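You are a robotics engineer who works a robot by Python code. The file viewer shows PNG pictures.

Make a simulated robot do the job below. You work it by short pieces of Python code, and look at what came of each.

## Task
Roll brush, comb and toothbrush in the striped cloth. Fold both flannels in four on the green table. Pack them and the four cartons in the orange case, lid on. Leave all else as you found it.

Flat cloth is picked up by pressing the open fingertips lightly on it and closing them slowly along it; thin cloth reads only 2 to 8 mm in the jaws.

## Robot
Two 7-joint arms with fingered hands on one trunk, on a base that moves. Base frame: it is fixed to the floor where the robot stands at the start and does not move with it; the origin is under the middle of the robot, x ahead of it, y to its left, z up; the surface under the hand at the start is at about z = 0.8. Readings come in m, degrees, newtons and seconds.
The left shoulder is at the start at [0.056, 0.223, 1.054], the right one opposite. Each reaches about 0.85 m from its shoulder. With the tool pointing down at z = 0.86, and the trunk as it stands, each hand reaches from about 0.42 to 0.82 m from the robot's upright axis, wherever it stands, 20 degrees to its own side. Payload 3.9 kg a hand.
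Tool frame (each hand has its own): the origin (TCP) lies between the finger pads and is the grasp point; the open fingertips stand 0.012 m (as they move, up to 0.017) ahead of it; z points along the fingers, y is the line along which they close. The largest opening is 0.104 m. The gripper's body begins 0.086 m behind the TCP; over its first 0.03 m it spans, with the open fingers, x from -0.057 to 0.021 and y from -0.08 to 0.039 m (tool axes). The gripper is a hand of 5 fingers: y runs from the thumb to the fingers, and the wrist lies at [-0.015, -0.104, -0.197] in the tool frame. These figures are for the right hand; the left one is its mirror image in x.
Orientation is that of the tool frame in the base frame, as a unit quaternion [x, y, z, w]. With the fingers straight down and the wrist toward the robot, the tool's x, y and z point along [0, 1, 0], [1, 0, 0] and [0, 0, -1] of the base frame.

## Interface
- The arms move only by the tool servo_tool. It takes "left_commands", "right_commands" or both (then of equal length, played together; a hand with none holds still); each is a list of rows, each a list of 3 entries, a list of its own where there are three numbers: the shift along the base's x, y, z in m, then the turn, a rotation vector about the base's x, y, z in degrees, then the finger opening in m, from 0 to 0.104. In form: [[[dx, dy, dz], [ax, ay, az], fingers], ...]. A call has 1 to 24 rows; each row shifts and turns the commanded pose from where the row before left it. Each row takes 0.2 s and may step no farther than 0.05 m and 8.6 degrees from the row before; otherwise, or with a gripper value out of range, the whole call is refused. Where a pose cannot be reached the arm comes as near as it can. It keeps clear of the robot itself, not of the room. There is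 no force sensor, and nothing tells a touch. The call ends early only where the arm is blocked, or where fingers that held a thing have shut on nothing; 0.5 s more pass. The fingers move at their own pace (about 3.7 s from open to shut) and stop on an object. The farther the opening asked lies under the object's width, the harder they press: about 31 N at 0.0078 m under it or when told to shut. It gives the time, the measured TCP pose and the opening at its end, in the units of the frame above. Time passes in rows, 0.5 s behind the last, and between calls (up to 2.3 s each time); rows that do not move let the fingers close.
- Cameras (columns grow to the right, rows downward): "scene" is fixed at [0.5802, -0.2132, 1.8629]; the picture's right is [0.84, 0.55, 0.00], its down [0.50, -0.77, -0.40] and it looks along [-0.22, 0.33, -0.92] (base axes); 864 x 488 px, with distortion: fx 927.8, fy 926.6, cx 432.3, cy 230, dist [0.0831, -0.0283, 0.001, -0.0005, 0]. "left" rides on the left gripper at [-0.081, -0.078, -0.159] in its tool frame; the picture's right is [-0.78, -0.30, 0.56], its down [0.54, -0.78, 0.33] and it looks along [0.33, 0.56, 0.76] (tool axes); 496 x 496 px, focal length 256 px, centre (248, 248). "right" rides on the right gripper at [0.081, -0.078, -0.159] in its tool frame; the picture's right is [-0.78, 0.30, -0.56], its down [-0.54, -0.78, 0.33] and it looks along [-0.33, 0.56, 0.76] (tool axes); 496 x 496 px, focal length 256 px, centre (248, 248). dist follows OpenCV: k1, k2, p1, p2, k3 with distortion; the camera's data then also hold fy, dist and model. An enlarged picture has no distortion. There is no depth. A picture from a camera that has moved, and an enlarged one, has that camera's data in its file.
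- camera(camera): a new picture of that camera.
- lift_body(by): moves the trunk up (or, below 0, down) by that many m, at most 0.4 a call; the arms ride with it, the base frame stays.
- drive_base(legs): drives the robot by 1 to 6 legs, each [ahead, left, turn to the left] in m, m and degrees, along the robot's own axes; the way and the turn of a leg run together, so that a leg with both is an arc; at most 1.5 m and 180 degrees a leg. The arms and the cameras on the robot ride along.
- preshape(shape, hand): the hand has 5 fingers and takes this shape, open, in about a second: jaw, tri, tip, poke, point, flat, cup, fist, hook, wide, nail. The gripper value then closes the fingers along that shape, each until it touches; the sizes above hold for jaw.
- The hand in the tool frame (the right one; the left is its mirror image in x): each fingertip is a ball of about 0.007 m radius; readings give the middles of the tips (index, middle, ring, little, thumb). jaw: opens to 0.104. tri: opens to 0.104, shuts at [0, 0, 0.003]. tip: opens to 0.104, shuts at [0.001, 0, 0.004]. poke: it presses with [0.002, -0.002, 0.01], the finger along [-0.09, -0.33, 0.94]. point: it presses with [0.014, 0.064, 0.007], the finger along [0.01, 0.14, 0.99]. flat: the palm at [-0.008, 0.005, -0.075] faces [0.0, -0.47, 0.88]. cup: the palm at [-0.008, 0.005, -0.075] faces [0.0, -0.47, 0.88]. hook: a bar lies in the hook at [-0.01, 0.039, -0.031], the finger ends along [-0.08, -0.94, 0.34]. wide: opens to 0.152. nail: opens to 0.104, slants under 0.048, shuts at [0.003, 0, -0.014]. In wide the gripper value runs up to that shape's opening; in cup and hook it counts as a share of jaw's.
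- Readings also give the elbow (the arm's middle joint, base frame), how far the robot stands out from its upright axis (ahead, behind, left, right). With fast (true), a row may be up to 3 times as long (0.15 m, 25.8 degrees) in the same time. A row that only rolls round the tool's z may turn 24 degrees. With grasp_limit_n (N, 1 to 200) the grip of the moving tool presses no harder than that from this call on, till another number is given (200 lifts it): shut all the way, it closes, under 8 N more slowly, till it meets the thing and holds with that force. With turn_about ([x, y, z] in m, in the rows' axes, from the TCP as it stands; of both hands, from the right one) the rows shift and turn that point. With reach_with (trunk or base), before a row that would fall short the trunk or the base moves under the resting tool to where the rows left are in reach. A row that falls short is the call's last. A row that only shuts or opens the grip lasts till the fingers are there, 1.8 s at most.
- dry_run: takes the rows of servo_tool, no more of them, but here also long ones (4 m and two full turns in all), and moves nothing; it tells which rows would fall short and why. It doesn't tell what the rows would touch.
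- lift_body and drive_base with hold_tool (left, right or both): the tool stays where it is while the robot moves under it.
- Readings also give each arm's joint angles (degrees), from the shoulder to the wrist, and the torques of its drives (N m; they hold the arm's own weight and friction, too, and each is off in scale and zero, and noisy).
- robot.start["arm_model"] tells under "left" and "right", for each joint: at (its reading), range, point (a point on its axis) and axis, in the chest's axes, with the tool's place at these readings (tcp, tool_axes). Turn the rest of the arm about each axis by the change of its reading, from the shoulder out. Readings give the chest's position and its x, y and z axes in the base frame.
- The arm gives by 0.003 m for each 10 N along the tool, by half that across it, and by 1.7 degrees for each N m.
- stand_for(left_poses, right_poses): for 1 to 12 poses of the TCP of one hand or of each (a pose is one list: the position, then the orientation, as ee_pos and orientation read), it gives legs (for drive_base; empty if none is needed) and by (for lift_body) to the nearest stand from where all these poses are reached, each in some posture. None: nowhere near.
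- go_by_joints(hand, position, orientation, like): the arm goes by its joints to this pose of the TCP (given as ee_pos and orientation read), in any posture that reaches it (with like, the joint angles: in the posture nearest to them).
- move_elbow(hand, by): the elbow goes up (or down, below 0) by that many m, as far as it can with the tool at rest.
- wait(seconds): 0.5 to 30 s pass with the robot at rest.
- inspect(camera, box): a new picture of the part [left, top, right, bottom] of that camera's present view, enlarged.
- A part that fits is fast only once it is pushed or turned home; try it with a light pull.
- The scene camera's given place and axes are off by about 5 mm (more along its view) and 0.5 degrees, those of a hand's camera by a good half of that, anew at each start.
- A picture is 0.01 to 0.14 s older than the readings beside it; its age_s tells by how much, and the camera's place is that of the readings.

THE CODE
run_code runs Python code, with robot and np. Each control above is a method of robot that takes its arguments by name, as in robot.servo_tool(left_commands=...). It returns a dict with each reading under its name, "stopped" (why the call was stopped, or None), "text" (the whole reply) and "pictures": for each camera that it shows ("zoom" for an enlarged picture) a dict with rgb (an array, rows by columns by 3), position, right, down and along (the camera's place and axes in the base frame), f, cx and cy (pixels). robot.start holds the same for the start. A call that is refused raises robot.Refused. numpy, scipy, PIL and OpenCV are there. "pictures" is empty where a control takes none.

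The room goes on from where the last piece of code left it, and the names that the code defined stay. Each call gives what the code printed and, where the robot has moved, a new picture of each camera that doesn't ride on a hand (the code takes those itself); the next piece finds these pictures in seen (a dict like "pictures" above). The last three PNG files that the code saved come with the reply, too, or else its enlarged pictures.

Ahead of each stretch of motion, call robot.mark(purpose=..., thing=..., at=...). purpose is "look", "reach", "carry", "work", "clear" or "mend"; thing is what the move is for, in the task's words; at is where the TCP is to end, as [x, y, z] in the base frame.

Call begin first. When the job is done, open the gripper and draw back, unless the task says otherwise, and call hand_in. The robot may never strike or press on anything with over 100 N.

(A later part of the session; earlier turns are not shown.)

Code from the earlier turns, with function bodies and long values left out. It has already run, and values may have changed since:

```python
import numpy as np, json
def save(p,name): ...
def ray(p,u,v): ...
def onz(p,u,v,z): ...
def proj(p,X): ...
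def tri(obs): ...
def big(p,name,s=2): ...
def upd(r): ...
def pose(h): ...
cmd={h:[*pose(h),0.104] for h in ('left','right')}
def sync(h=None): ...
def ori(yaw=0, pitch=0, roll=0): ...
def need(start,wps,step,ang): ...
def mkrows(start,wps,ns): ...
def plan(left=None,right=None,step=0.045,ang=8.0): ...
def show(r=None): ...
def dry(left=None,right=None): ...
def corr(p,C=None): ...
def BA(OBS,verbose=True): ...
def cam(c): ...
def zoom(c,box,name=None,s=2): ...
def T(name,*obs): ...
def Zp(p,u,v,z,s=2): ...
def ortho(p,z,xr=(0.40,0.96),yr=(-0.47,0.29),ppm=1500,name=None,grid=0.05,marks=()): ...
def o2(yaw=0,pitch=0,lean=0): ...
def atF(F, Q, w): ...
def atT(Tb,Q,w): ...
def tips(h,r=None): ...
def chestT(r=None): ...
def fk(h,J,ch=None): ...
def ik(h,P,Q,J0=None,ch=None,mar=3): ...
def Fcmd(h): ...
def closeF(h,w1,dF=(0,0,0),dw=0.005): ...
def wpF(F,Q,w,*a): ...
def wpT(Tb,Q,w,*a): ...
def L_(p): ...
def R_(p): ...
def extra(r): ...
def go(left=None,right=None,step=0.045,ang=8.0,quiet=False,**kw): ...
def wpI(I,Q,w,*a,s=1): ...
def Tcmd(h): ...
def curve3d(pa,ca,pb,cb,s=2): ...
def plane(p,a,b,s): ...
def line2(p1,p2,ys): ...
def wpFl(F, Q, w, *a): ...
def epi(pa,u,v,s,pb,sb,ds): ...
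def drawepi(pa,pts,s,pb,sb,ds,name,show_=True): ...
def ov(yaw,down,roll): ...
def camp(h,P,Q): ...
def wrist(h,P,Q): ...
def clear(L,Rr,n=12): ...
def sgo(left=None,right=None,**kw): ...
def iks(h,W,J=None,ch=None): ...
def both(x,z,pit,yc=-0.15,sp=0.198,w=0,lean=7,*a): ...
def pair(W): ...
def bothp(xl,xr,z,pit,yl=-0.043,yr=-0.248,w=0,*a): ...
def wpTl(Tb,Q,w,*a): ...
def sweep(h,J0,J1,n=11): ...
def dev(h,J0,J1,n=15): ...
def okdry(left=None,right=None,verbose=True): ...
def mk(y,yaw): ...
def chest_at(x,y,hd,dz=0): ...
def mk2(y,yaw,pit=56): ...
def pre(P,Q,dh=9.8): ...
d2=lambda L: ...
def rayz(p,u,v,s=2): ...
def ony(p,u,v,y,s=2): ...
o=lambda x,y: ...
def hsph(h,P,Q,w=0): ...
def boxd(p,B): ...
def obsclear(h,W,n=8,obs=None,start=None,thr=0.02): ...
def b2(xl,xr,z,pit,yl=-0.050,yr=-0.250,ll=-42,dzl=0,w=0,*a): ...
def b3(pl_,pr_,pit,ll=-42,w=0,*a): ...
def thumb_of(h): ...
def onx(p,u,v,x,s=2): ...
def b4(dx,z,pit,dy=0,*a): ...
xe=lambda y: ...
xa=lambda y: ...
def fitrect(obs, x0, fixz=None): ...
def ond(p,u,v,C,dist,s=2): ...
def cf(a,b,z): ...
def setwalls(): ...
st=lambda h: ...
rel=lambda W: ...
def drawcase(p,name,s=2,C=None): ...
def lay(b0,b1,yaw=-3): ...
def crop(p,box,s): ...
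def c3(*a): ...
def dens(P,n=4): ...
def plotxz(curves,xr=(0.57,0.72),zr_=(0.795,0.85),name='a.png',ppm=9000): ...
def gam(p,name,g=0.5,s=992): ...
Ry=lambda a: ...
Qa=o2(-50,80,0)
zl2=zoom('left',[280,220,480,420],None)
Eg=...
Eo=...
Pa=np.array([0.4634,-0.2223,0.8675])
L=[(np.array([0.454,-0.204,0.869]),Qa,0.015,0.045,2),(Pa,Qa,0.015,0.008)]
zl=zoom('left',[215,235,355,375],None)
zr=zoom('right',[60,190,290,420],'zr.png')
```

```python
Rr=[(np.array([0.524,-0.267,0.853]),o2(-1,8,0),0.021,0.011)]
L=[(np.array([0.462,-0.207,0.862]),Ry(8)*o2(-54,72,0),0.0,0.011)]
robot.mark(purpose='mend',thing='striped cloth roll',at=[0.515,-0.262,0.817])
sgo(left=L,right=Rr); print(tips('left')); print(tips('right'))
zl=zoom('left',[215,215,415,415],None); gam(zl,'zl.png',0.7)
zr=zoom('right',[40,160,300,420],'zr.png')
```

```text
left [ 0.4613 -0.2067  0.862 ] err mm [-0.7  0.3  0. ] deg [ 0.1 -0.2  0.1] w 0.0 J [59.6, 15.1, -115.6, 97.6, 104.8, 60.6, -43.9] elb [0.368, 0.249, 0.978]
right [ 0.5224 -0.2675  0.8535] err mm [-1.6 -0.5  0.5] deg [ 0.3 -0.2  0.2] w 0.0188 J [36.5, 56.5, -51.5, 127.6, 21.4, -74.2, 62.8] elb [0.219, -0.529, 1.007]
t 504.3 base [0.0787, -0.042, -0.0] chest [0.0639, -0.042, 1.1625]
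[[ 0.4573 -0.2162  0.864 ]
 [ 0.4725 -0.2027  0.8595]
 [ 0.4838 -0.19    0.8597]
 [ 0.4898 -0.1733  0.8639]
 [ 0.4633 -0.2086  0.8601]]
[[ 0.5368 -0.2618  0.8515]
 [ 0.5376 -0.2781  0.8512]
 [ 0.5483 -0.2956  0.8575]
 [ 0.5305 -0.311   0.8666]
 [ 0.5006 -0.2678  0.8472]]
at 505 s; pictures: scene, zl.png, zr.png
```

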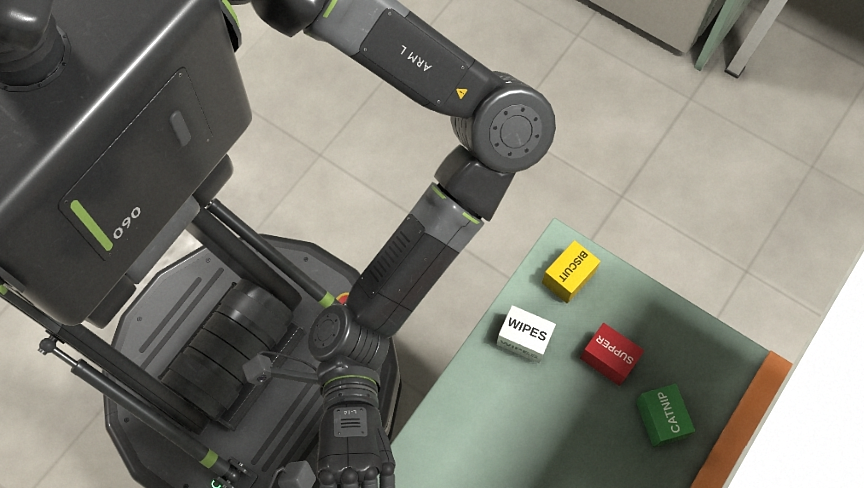

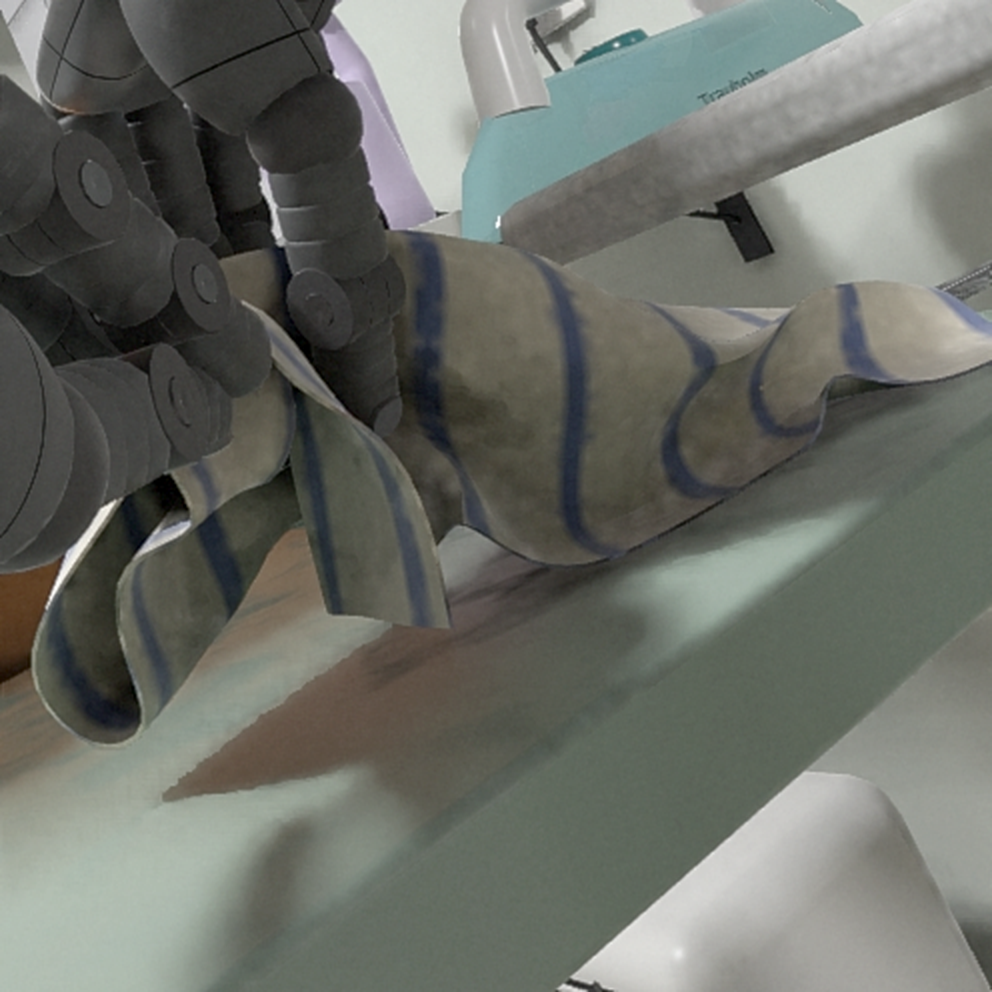

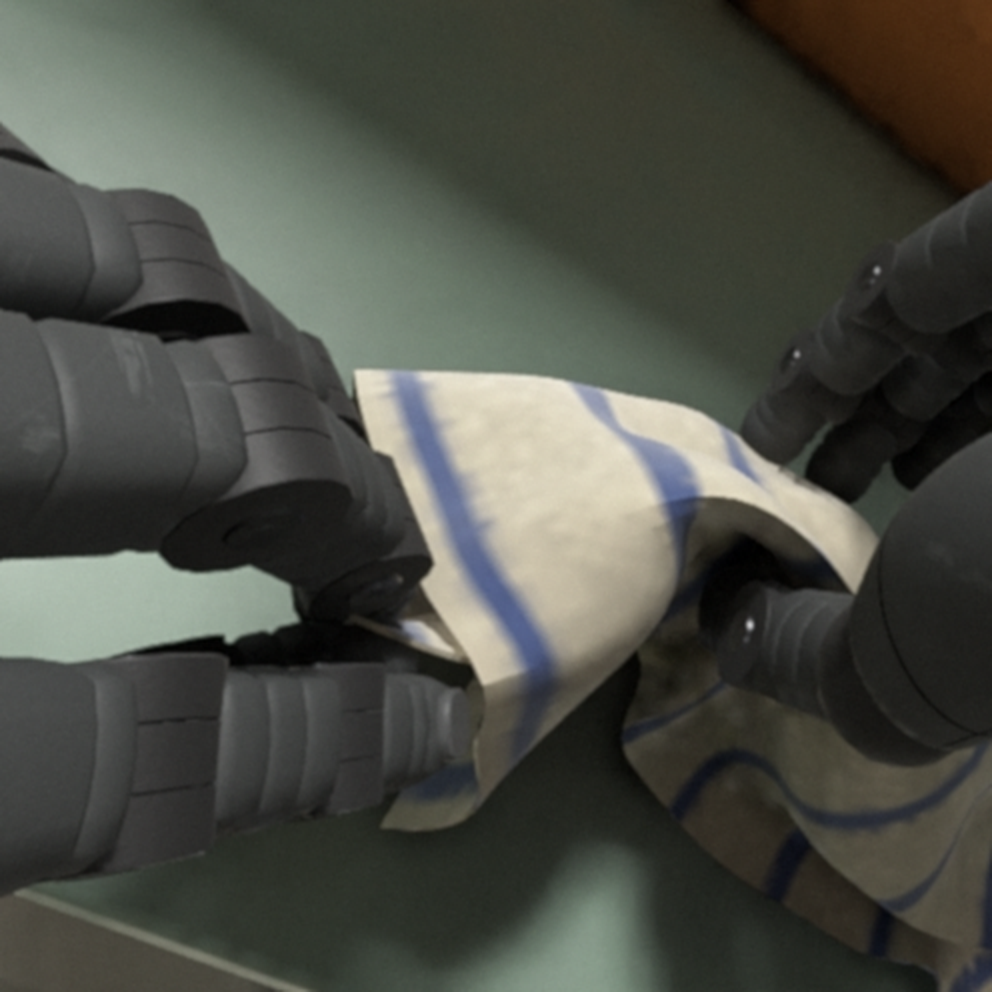

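```python
Rr=[(np.array([0.521,-0.263,0.829]),o2(-1,4,0),0.021,0.012),(np.array([0.520,-0.263,0.823]),o2(-1,3,0),0.036,0.045,3)]
L=[(np.array([0.470,-0.196,0.853]),Ry(28)*o2(-59,63,0),0.0,0.012),(np.array([0.484,-0.190,0.858]),Ry(48)*o2(-62,58,0),0.0,0.012)]
clear(L,Rr)
sgo(left=L,right=Rr); print(tips('left')); print(tips('right'))
zl=zoom('left',[215,215,415,415],None); gam(zl,'zl.png',0.7)
zr=zoom('right',[40,160,340,460],'zr.png')
```

```text
least gap (np.float64(0.047), 'tip', 'thenar', 1.09) largest TCP distance 0.089
left [ 0.4838 -0.19    0.8576] err mm [-0.2  0.  -0.4] deg [ 0.2 -0.2 -0. ] w 0.0 J [75.9, 22.1, -111.8, 100.8, 141.5, 19.8, -24.0] elb [0.399, 0.287, 1.065]
right [ 0.5187 -0.2634  0.8233] err mm [-1.3 -0.4  0.3] deg [ 0.2 -0.2  0.2] w 0.0363 J [36.0, 54.2, -53.0, 123.6, 23.5, -74.2, 61.2] elb [0.223, -0.521, 0.997]
t 507.0 base [0.0787, -0.042, 0.1] chest [0.0641, -0.0418, 1.1632]
[[ 0.4803 -0.199   0.8617]
 [ 0.4907 -0.1867  0.8477]
 [ 0.501  -0.1767  0.8398]
 [ 0.5121 -0.1624  0.8385]
 [ 0.4846 -0.1908  0.8561]]
[[ 0.544  -0.2582  0.8209]
 [ 0.5445 -0.2749  0.8207]
 [ 0.5438 -0.2915  0.8245]
 [ 0.5438 -0.3056  0.8359]
 [ 0.4931 -0.2627  0.8188]]
at 507 s; pictures: scene, zl.png, zr.png
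```

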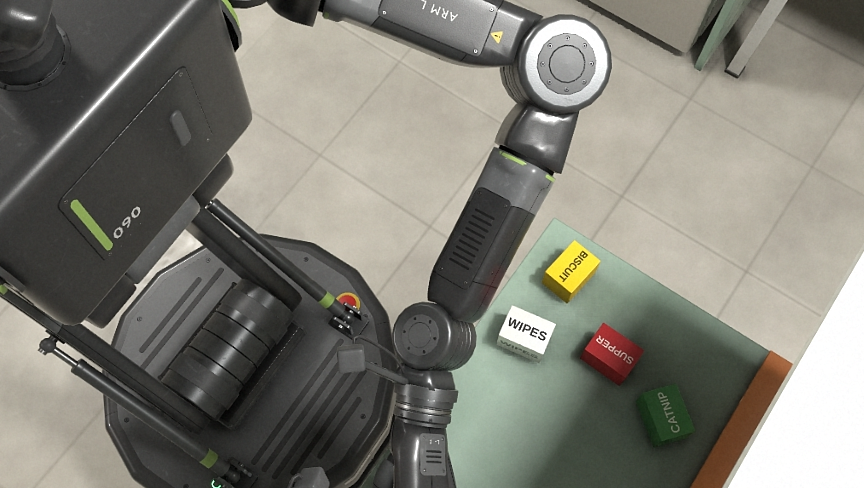

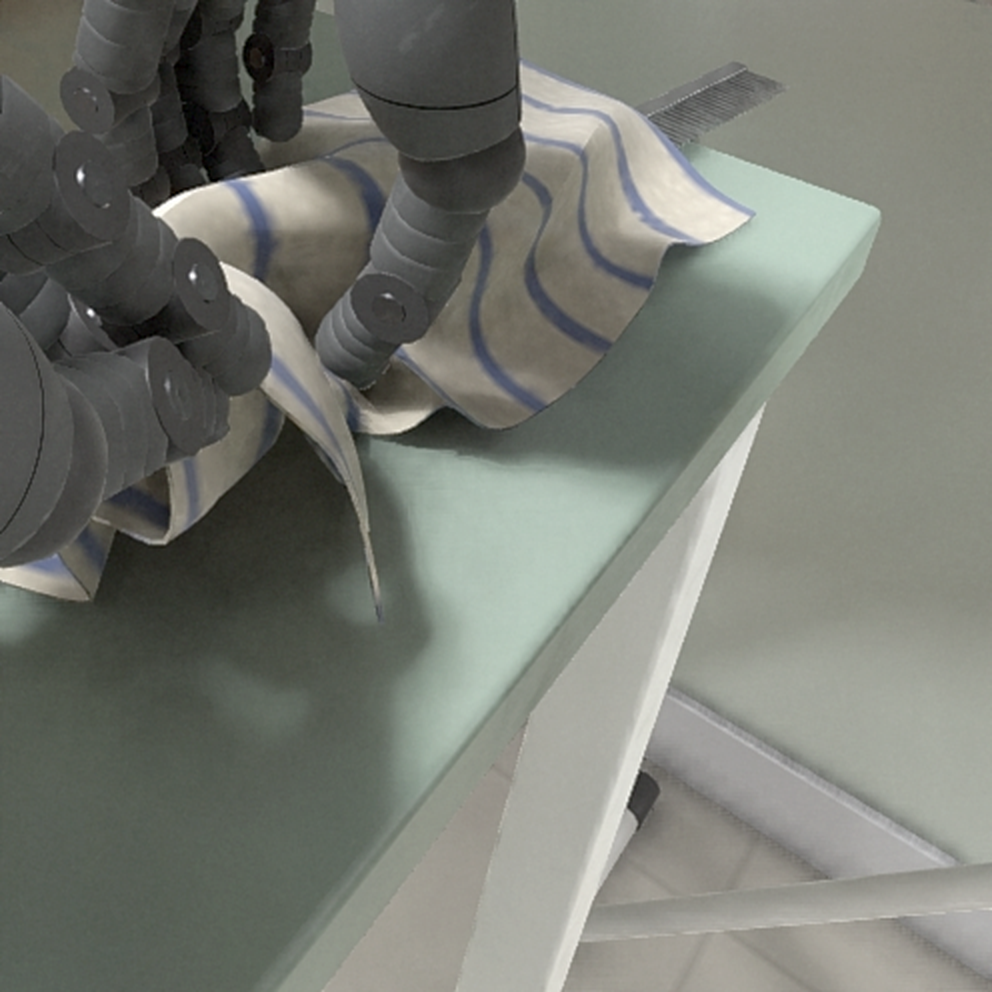

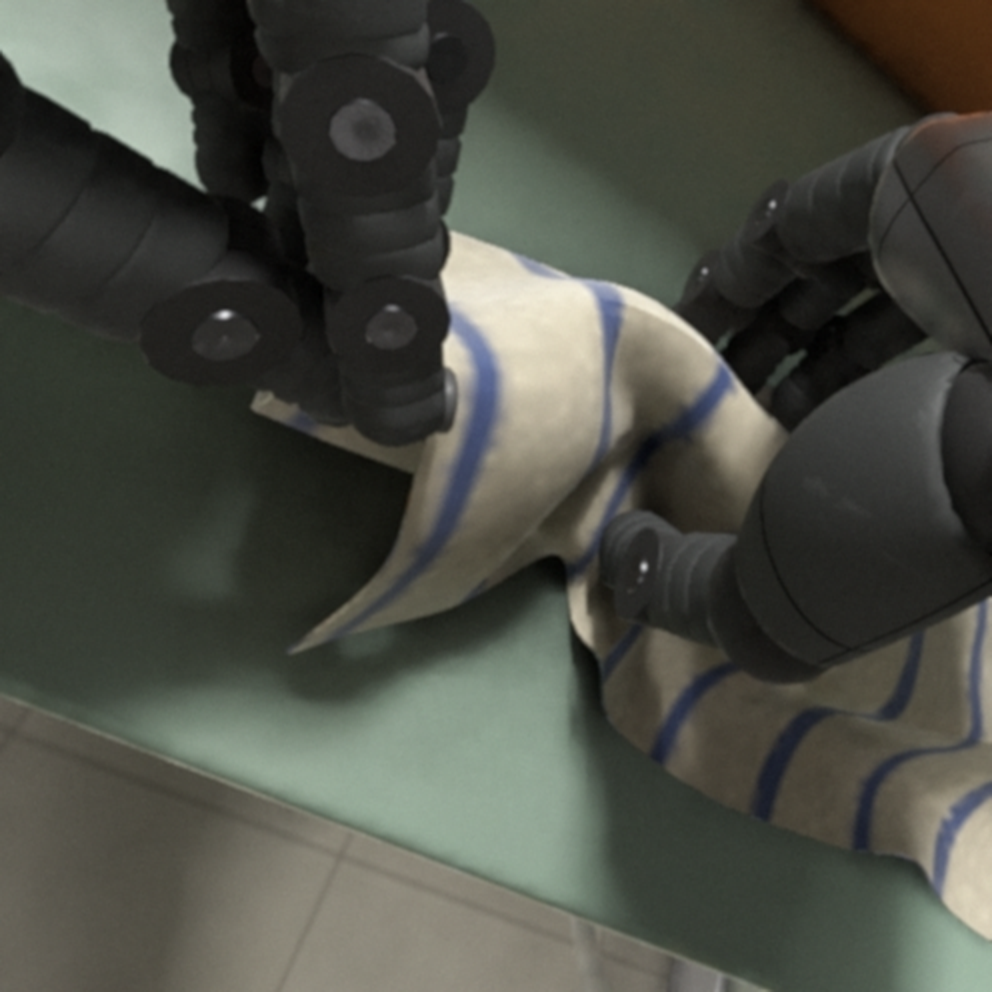

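```python
zl2=zoom('left',[305,200,405,300],None); gam(zl2,'zl2.png',0.8)
for nm,u,v,z in [('comb end spine',738,63,0.806),('comb end teeth',786,86,0.806),('comb spine in',640,105,0.806),('teeth in',690,142,0.806),('edge a',695,146,0.7995),('corner',878,208,0.7995),('outer corner',755,212,0.801),('cloth right',640,108,0.81)]:
    print(nm,Zp(zl,u,v,z))
pr=cam('right'); big(pr,'r.png'); pl=cam('left'); big(pl,'l.png')
```

```text
comb end spine [ 0.4879 -0.4954  0.806 ]
comb end teeth [ 0.4701 -0.4884  0.806 ]
comb spine in [ 0.5006 -0.4419  0.806 ]
teeth in [ 0.48   -0.4286  0.806 ]
edge a [ 0.481  -0.44    0.7995]
corner [ 0.4285 -0.4396  0.7995]
outer corner [ 0.4539 -0.4104  0.801 ]
cloth right [ 0.4974 -0.4317  0.81  ]
at 507 s; pictures: zl2.png, r.png, l.png
```

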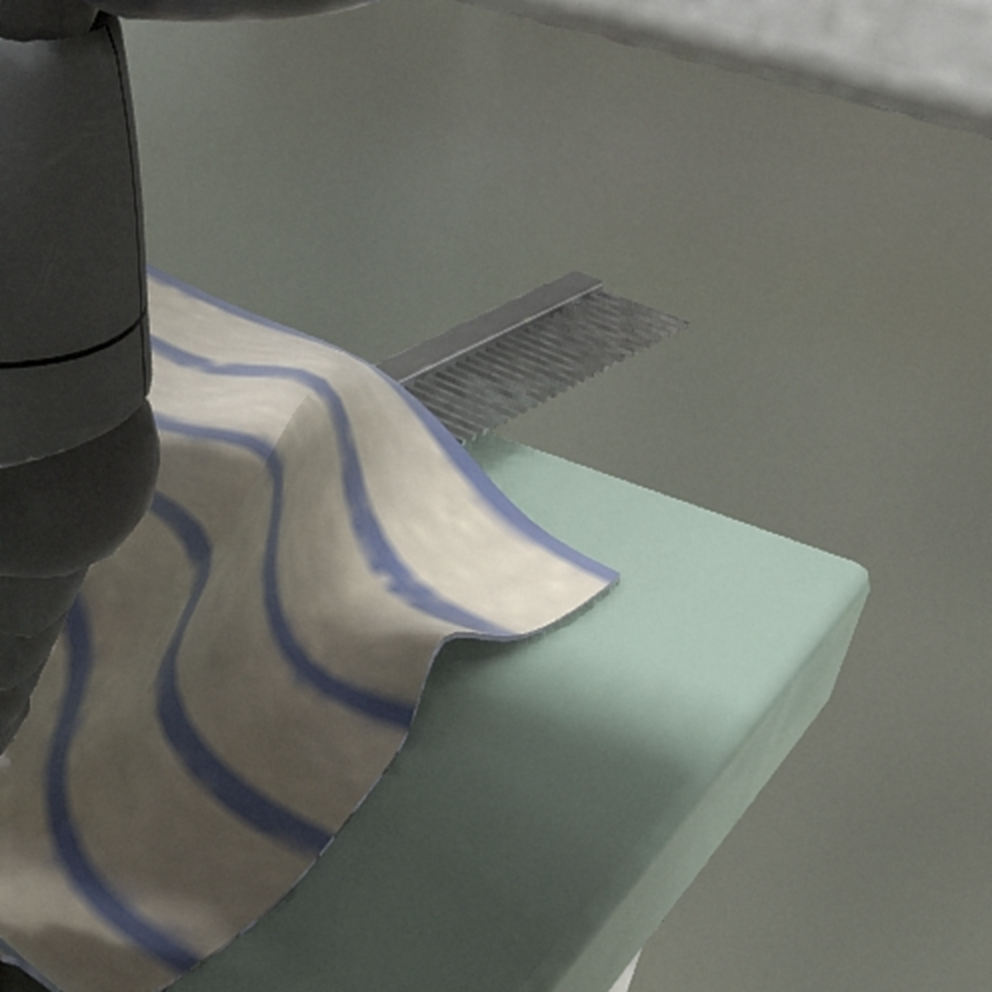

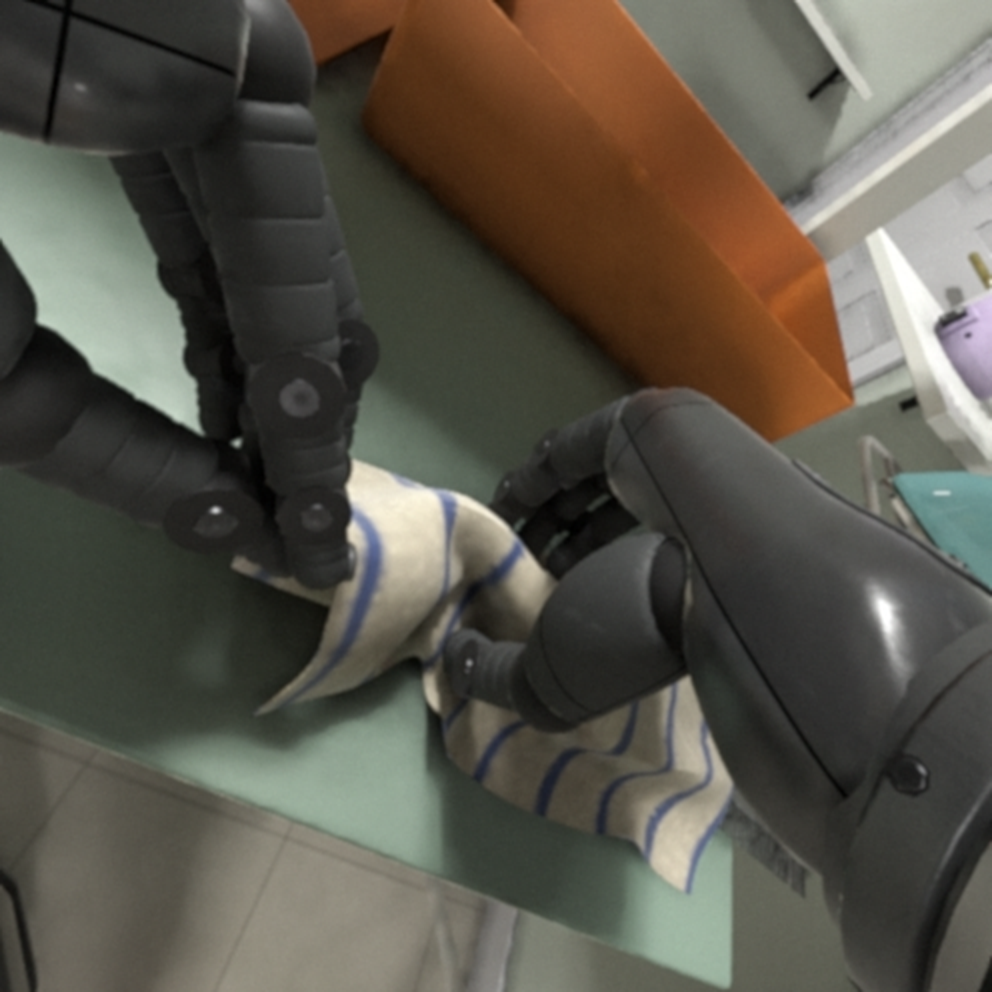

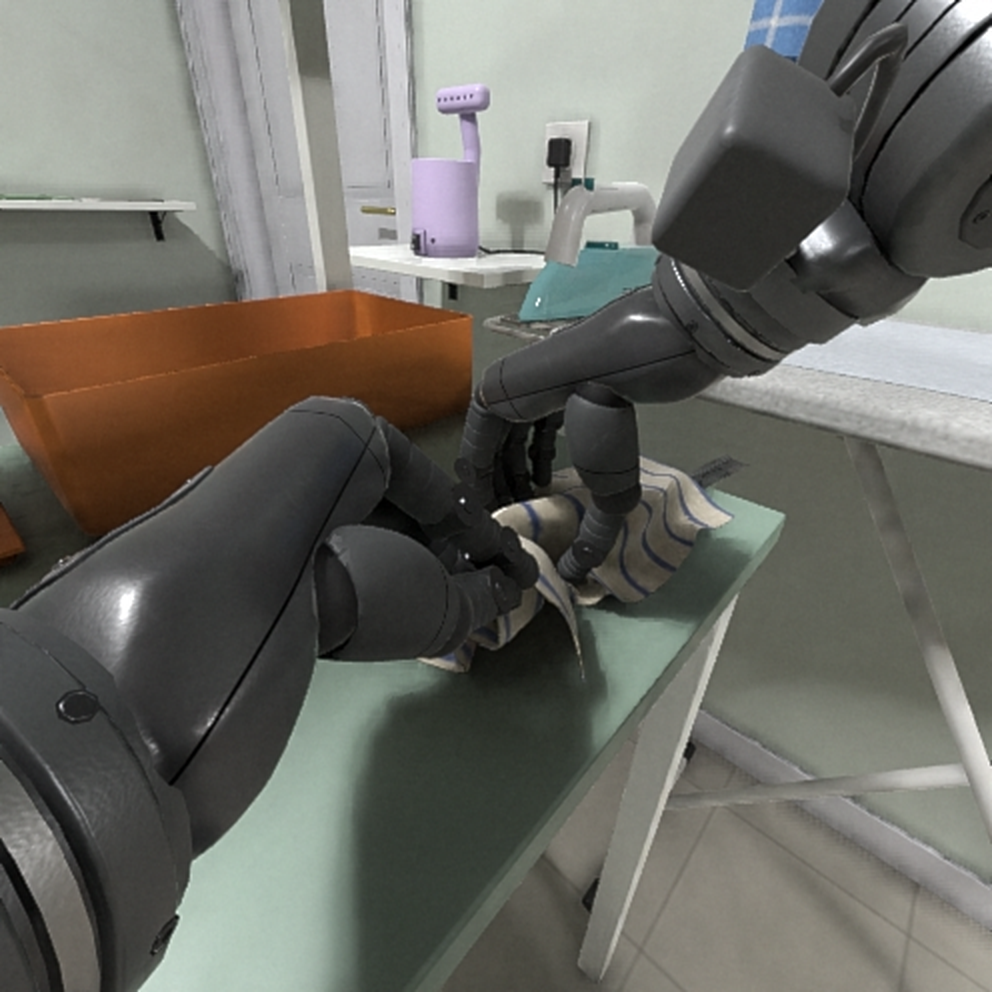

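```python
T('comb tooth end',(zl2,690,323,2),(pr,803,894,2))
Pr=np.array([0.520,-0.263,0.818]); Qr=o2(-1,3,0)
PL,QLw,_=cmd['left']
robot.mark(purpose='mend',thing='comb',at=[0.53,-0.20,0.818])
go(right=[(Pr,Qr,0.036),(Pr,Qr,0.016,0.045,3)],grasp_limit_n=6); print(tips('right'))
d1=np.array([0.008,0.06,0.0])
L=[(PL+d1*0.15,QLw,0,0.005),(PL+d1,QLw,0,0.01)]; Rr=[(Pr+d1*0.15,Qr,0.016,0.005),(Pr+d1,Qr,0.016,0.01)]
sgo(left=L,right=Rr)
zl=zoom('left',[215,200,415,400],None); gam(zl,'zl.png',0.8); pr=cam('right'); big(pr,'r.png')
```

```text
comb tooth end [ 0.4695 -0.4927  0.8042] [[-0.5, 0.1], [0.1, 0.2]]
left [ 0.4835 -0.19    0.8577] err mm [-0.5  0.  -0.3] deg [ 0.1 -0.3 -0.1] w 0.0 J [75.8, 22.1, -111.8, 100.8, 141.5, 19.9, -24.0] elb [0.399, 0.287, 1.065]
right [ 0.5187 -0.2636  0.8198] err mm [-1.3 -0.6  1.8] deg [ 0.2 -0.6  0.4] w 0.0215 J [35.5, 54.1, -53.1, 123.2, 22.9, -73.5, 61.2] elb [0.222, -0.52, 0.996]
t 508.3 base [0.0787, -0.042, 0.1] chest [0.0638, -0.0416, 1.1633]
[[ 0.5369 -0.2574  0.8167]
 [ 0.5365 -0.2751  0.8171]
 [ 0.5345 -0.2918  0.8199]
 [ 0.5322 -0.3064  0.8323]
 [ 0.4989 -0.2617  0.8159]]
left [ 0.4902 -0.1293  0.8583] err mm [-1.8  0.7  0.3] deg [ 0.1 -0.3 -0.1] w 0.0 J [72.4, 33.1, -107.1, 104.3, 133.5, 12.6, -21.7] elb [0.37, 0.344, 1.058]
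right [ 0.5264 -0.2033  0.8204] err mm [-1.6 -0.3  2.4] deg [ 0.1 -0.3  0.2] w 0.0205 J [39.2, 43.0, -57.0, 121.0, 18.3, -81.9, 63.0] elb [0.259, -0.476, 0.967]
t 510.5 base [0.0787, -0.042, -0.0] chest [0.0636, -0.0411, 1.1634]
at 510 s; pictures: scene, zl.png, r.png
```

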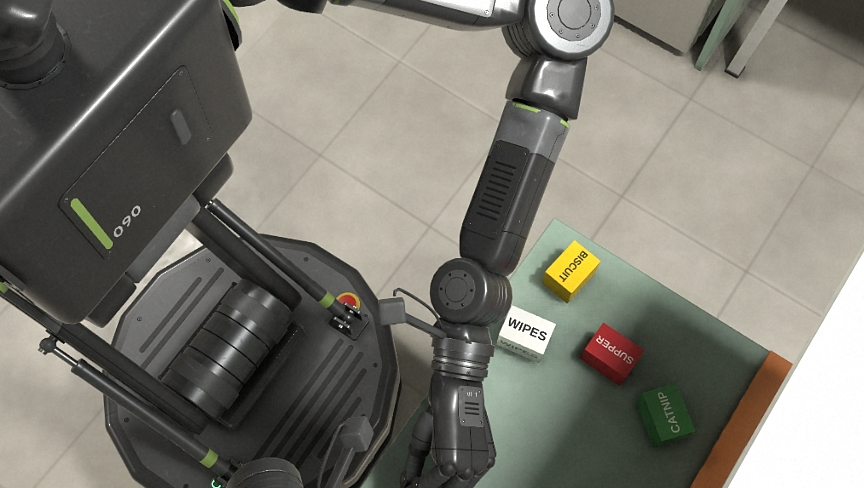

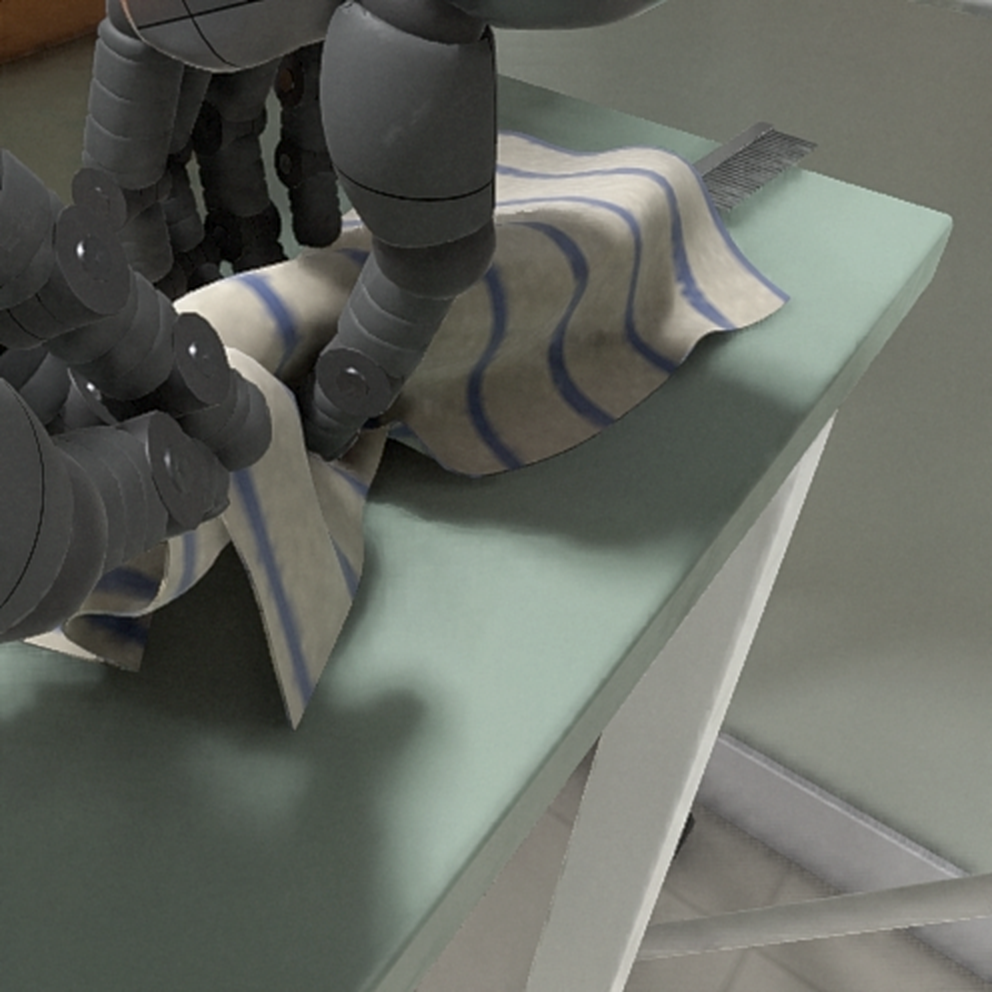

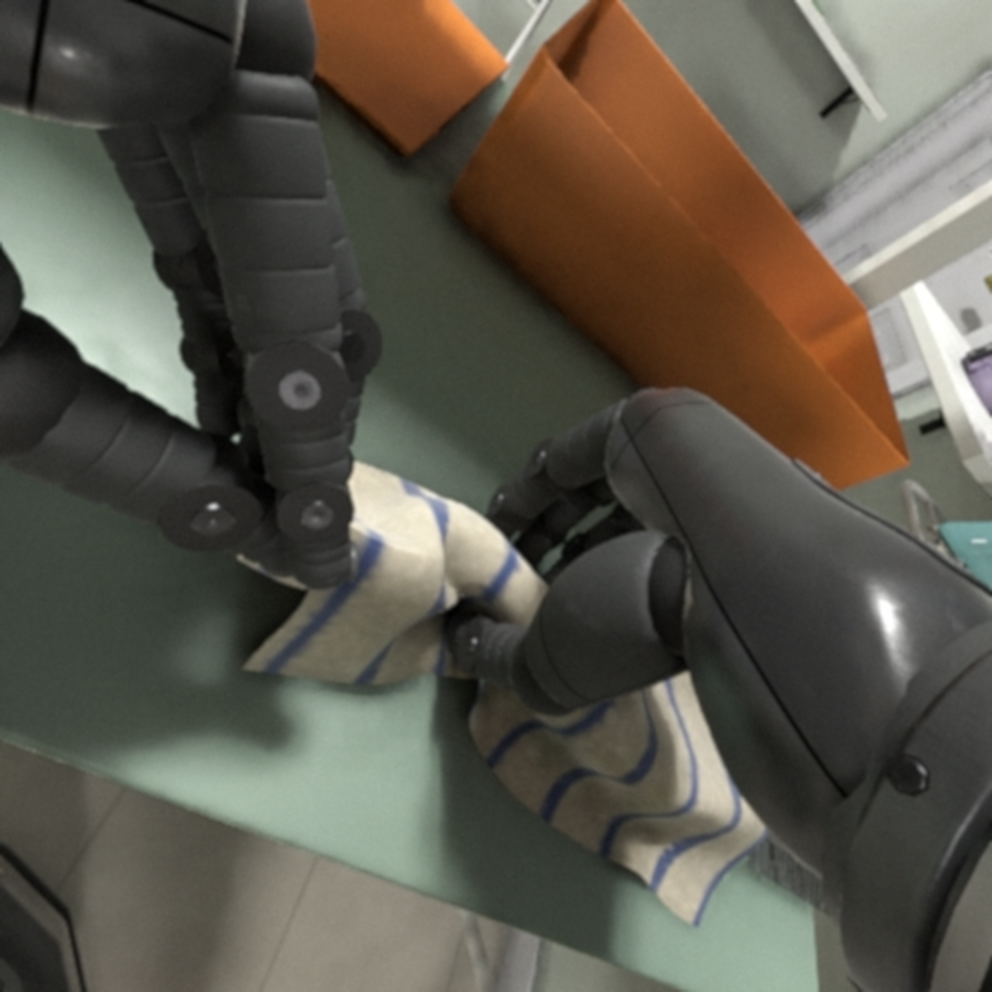

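```python
for nm,u,v,z in [('tooth end',817,145,0.8035),('spine end',760,123,0.805),('spine in',692,168,0.805),('teeth in',726,209,0.803),('outer corner',789,298,0.801),('cloth right',700,178,0.812)]:
    print(nm,Zp(zl,u,v,z))
zl2=zoom('left',[310,205,400,295],None); gam(zl2,'zl2.png',0.8)
zr2=zoom('right',[320,380,436,496],None); gam(zr2,'zr2.png',0.8)
```

```text
tooth end [ 0.4738 -0.4552  0.8035]
spine end [ 0.4936 -0.4565  0.805 ]
spine in [ 0.4987 -0.4046  0.805 ]
teeth in [ 0.4817 -0.3879  0.803 ]
outer corner [ 0.4516 -0.3513  0.801 ]
cloth right [ 0.4906 -0.3843  0.812 ]
at 510 s; pictures: zl2.png, zr2.png
```

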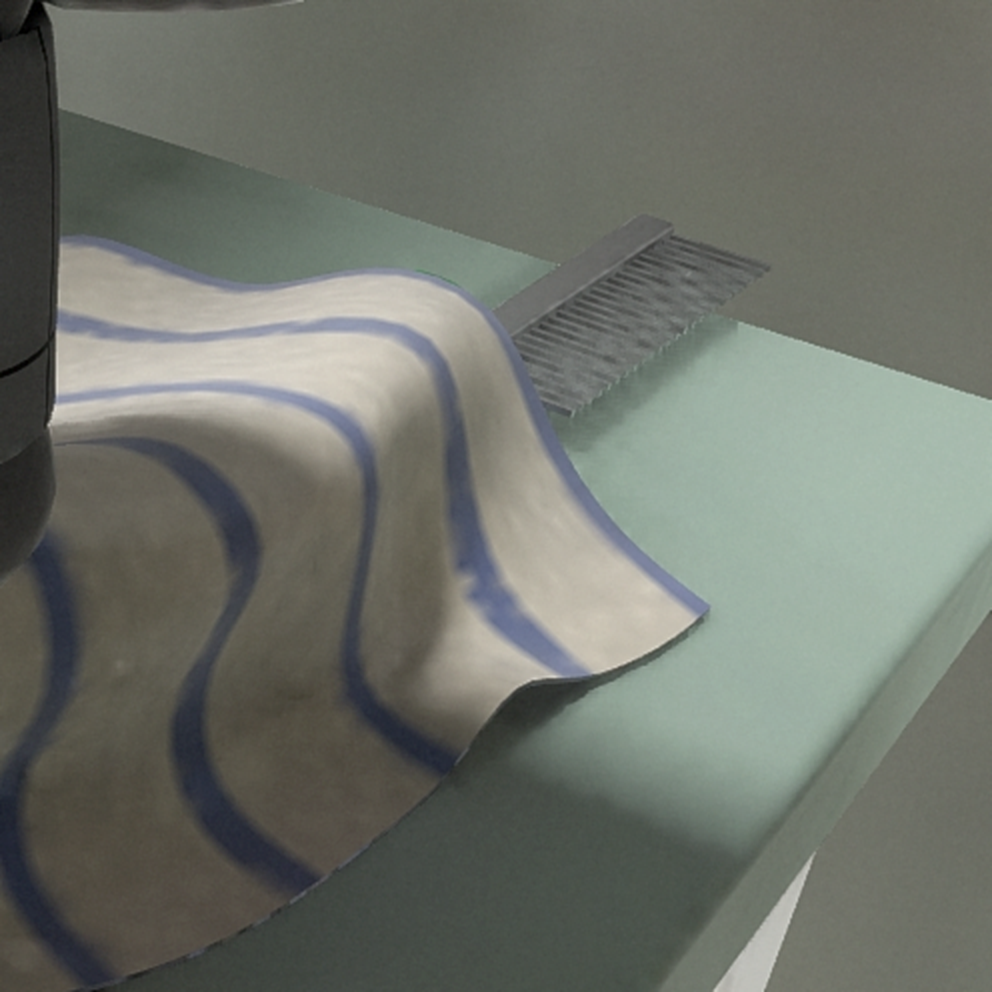

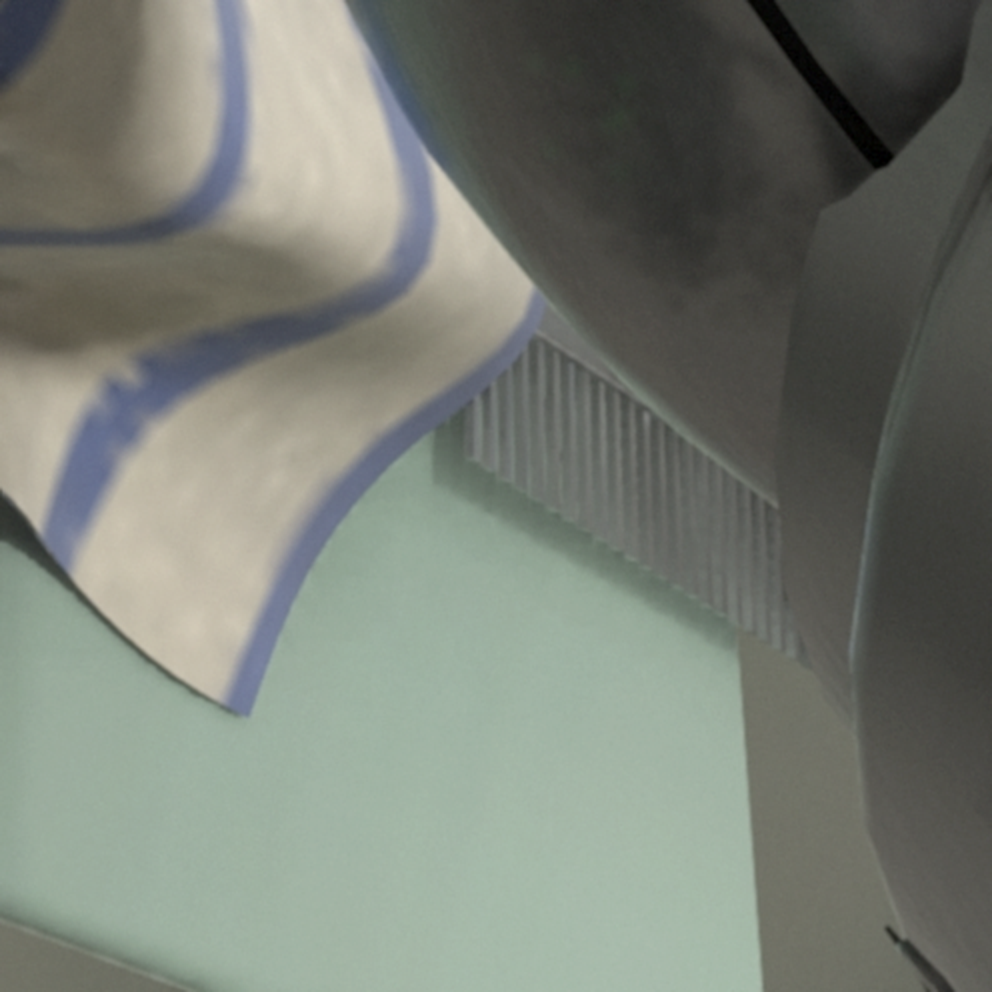

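```python
PL=cmd['left'][0].copy(); Pr=cmd['right'][0].copy()
d1=np.array([0.012,0.08,0.0]); Qr=o2(3,3,0)
L=[(PL+d1*0.1,QLw,0,0.005),(PL+d1,QLw,0,0.011)]; Rr=[(Pr+d1*0.1,cmd['right'][1],0.016,0.005),(Pr+d1,Qr,0.016,0.011)]
obsclear('left',L,thr=0.05); iks('right',Rr)
sgo(left=L,right=Rr); print(tips('left')); print(tips('right'))
zl=zoom('left',[215,200,415,400],None); gam(zl,'zl.png',0.8); pr=cam('right'); big(pr,'r.png')
```

```text
left {'table': (0.0356, 't_l', np.float64(2.0)), 'WIPES': (0.0374, 'cuff', np.float64(1.86))}
right [ 0.529 -0.195  0.818] [ 40.  41. -58. 119.  18. -83.  63.] 0.0 0.0 elb [ 0.27 -0.47  0.96] wr [ 0.41 -0.21  1.01]
right [ 0.54  -0.123  0.818] [ 44.  30. -62. 114.  15. -86.  62.] 0.0 0.0 elb [ 0.3  -0.41  0.95] wr [ 0.43 -0.14  1.01]
left [ 0.5028 -0.0499  0.8582] err mm [-1.2  0.1  0.2] deg [ 0.  -0.2 -0.1] w 0.0 J [57.9, 45.9, -87.2, 105.0, 123.4, -4.5, -21.3] elb [0.304, 0.403, 1.024]
right [ 0.538  -0.122   0.8207] err mm [-2.   1.   2.7] deg [ 0.  -0.2  0.2] w 0.0203 J [43.8, 30.0, -61.7, 114.8, 15.4, -86.3, 61.9] elb [0.301, -0.413, 0.948]
t 513.3 base [0.0787, -0.042, 0.1] chest [0.0639, -0.0402, 1.1632]
[[ 0.4993 -0.0589  0.8623]
 [ 0.5097 -0.0467  0.8482]
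 [ 0.52   -0.0367  0.8403]
 [ 0.5312 -0.0224  0.839 ]
 [ 0.5036 -0.0507  0.8567]]
[[ 0.5574 -0.1142  0.8176]
 [ 0.5561 -0.1327  0.8179]
 [ 0.5537 -0.149   0.8201]
 [ 0.5544 -0.1638  0.8332]
 [ 0.5192 -0.123   0.8176]]
at 514 s; pictures: scene, zl.png, r.png
```

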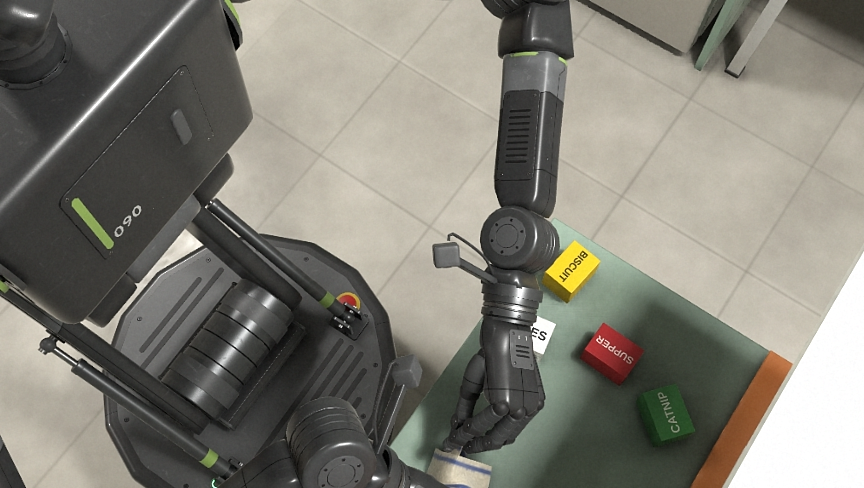

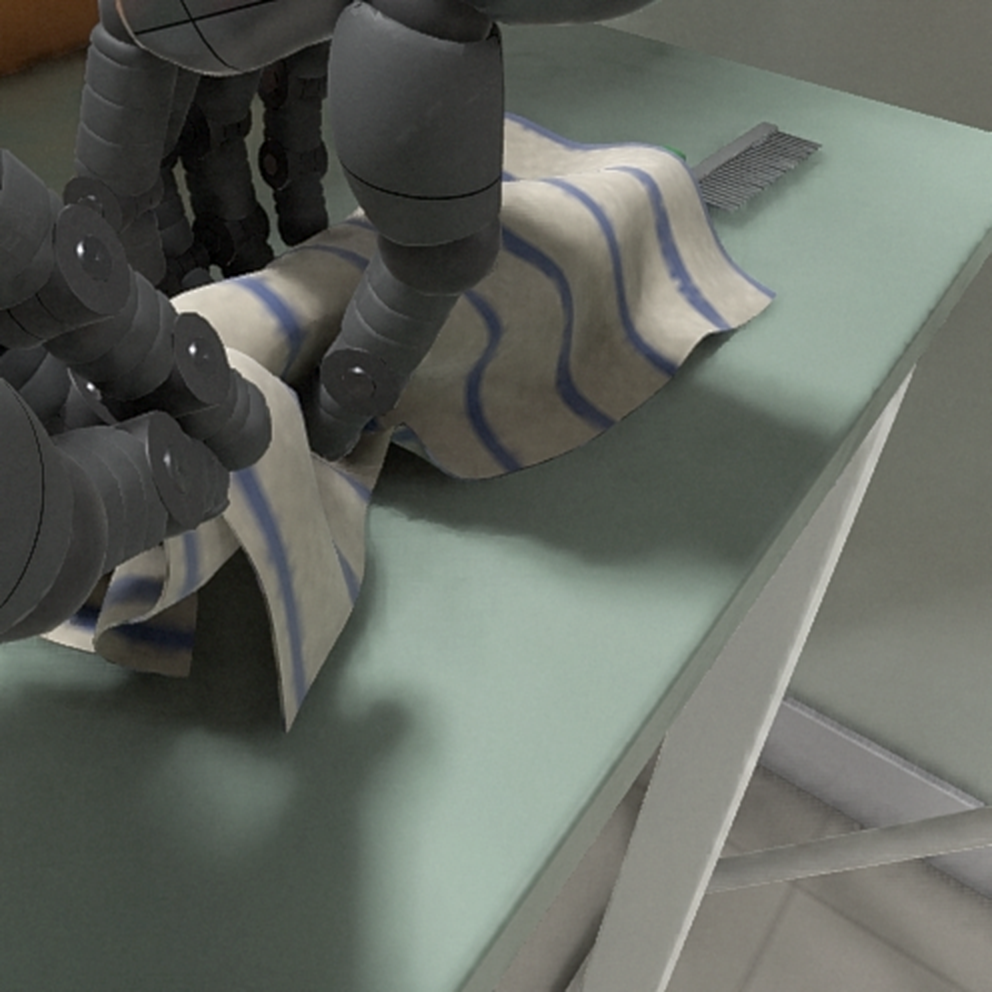

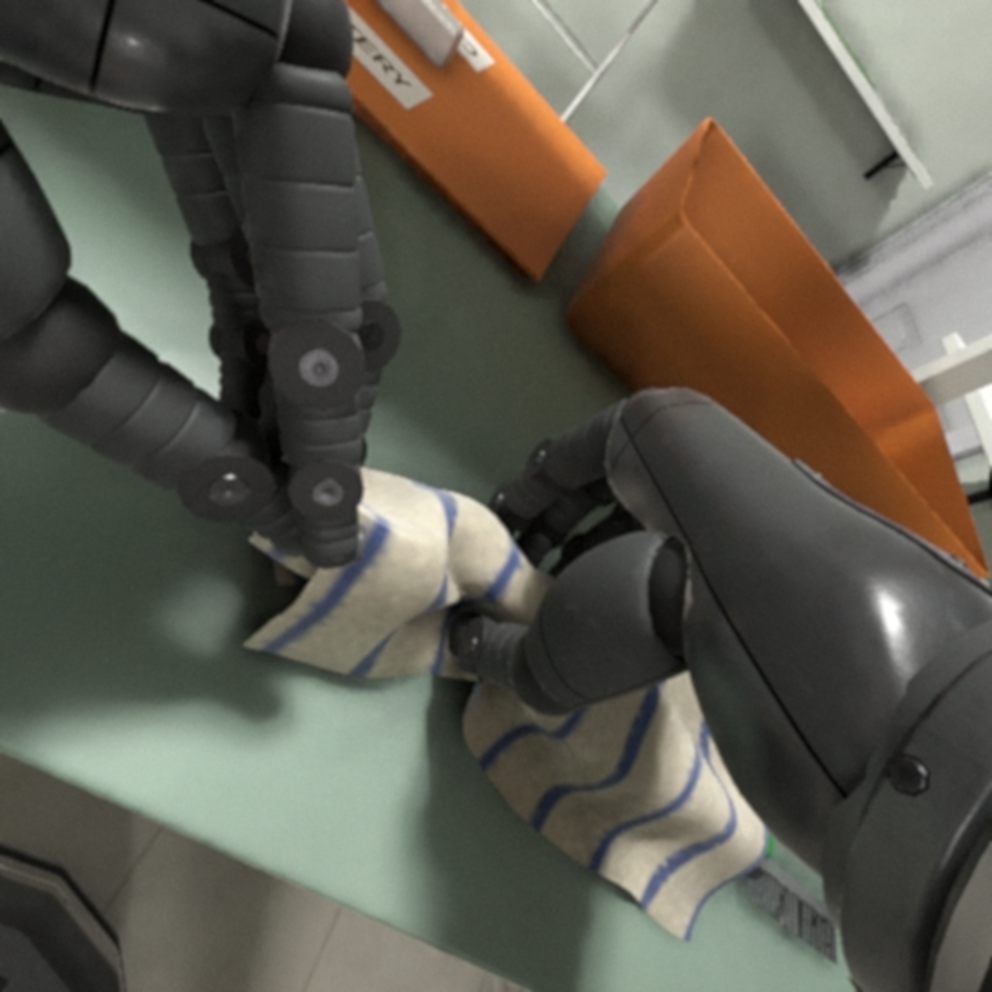

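```python
Pr=cmd['right'][0].copy()
W=[(Pr+[0,0,0.003],Qr,0.042,0.045,3),(Pr+[-0.002,-0.004,0.04],o2(3,8,0),0.046,0.02),(np.array([0.49,-0.175,0.875]),o2(5,28,0),0.046,0.025)]
iks('right',W); clear(None,W)
robot.mark(purpose='mend',thing='striped cloth',at=[0.47,-0.19,0.82])
sgo(right=W)
zl=zoom('left',[215,200,415,400],None); gam(zl,'zl.png',0.8); pr=cam('right'); big(pr,'r.png')
```

```text
right [ 0.54  -0.123  0.821] [ 44.  30. -62. 114.  16. -86.  62.] 0.0 0.0 elb [ 0.3  -0.41  0.95] wr [ 0.43 -0.14  1.01]
right [ 0.538 -0.127  0.858] [ 45.  31. -61. 120.  13. -89.  63.] 0.0 0.0 elb [ 0.3  -0.42  0.95] wr [ 0.41 -0.15  1.04]
right [ 0.49  -0.175  0.875] [ 32.  47. -65. 137. -15. -78.  72.] 0.0 0.0 elb [ 0.22 -0.49  0.96] wr [ 0.31 -0.21  1.  ]
least gap (np.float64(0.049), 'tip', 'thenar', 0.09) largest TCP distance 0.127
left [ 0.5026 -0.0501  0.8583] err mm [-1.4 -0.1  0.3] deg [ 0.1 -0.3 -0.1] w 0.0 J [57.8, 45.9, -87.2, 105.0, 123.4, -4.5, -21.3] elb [0.304, 0.403, 1.024]
right [ 0.4886 -0.1753  0.8759] err mm [-1.4 -0.3  0.9] deg [ 0.2 -0.3 -0.1] w 0.0445 J [31.8, 47.9, -65.4, 137.8, -15.5, -77.9, 73.1] elb [0.221, -0.495, 0.962]
t 516.3 base [0.0787, -0.042, -0.0] chest [0.0635, -0.0406, 1.1633]
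at 516 s; pictures: scene, zl.png, r.png
```

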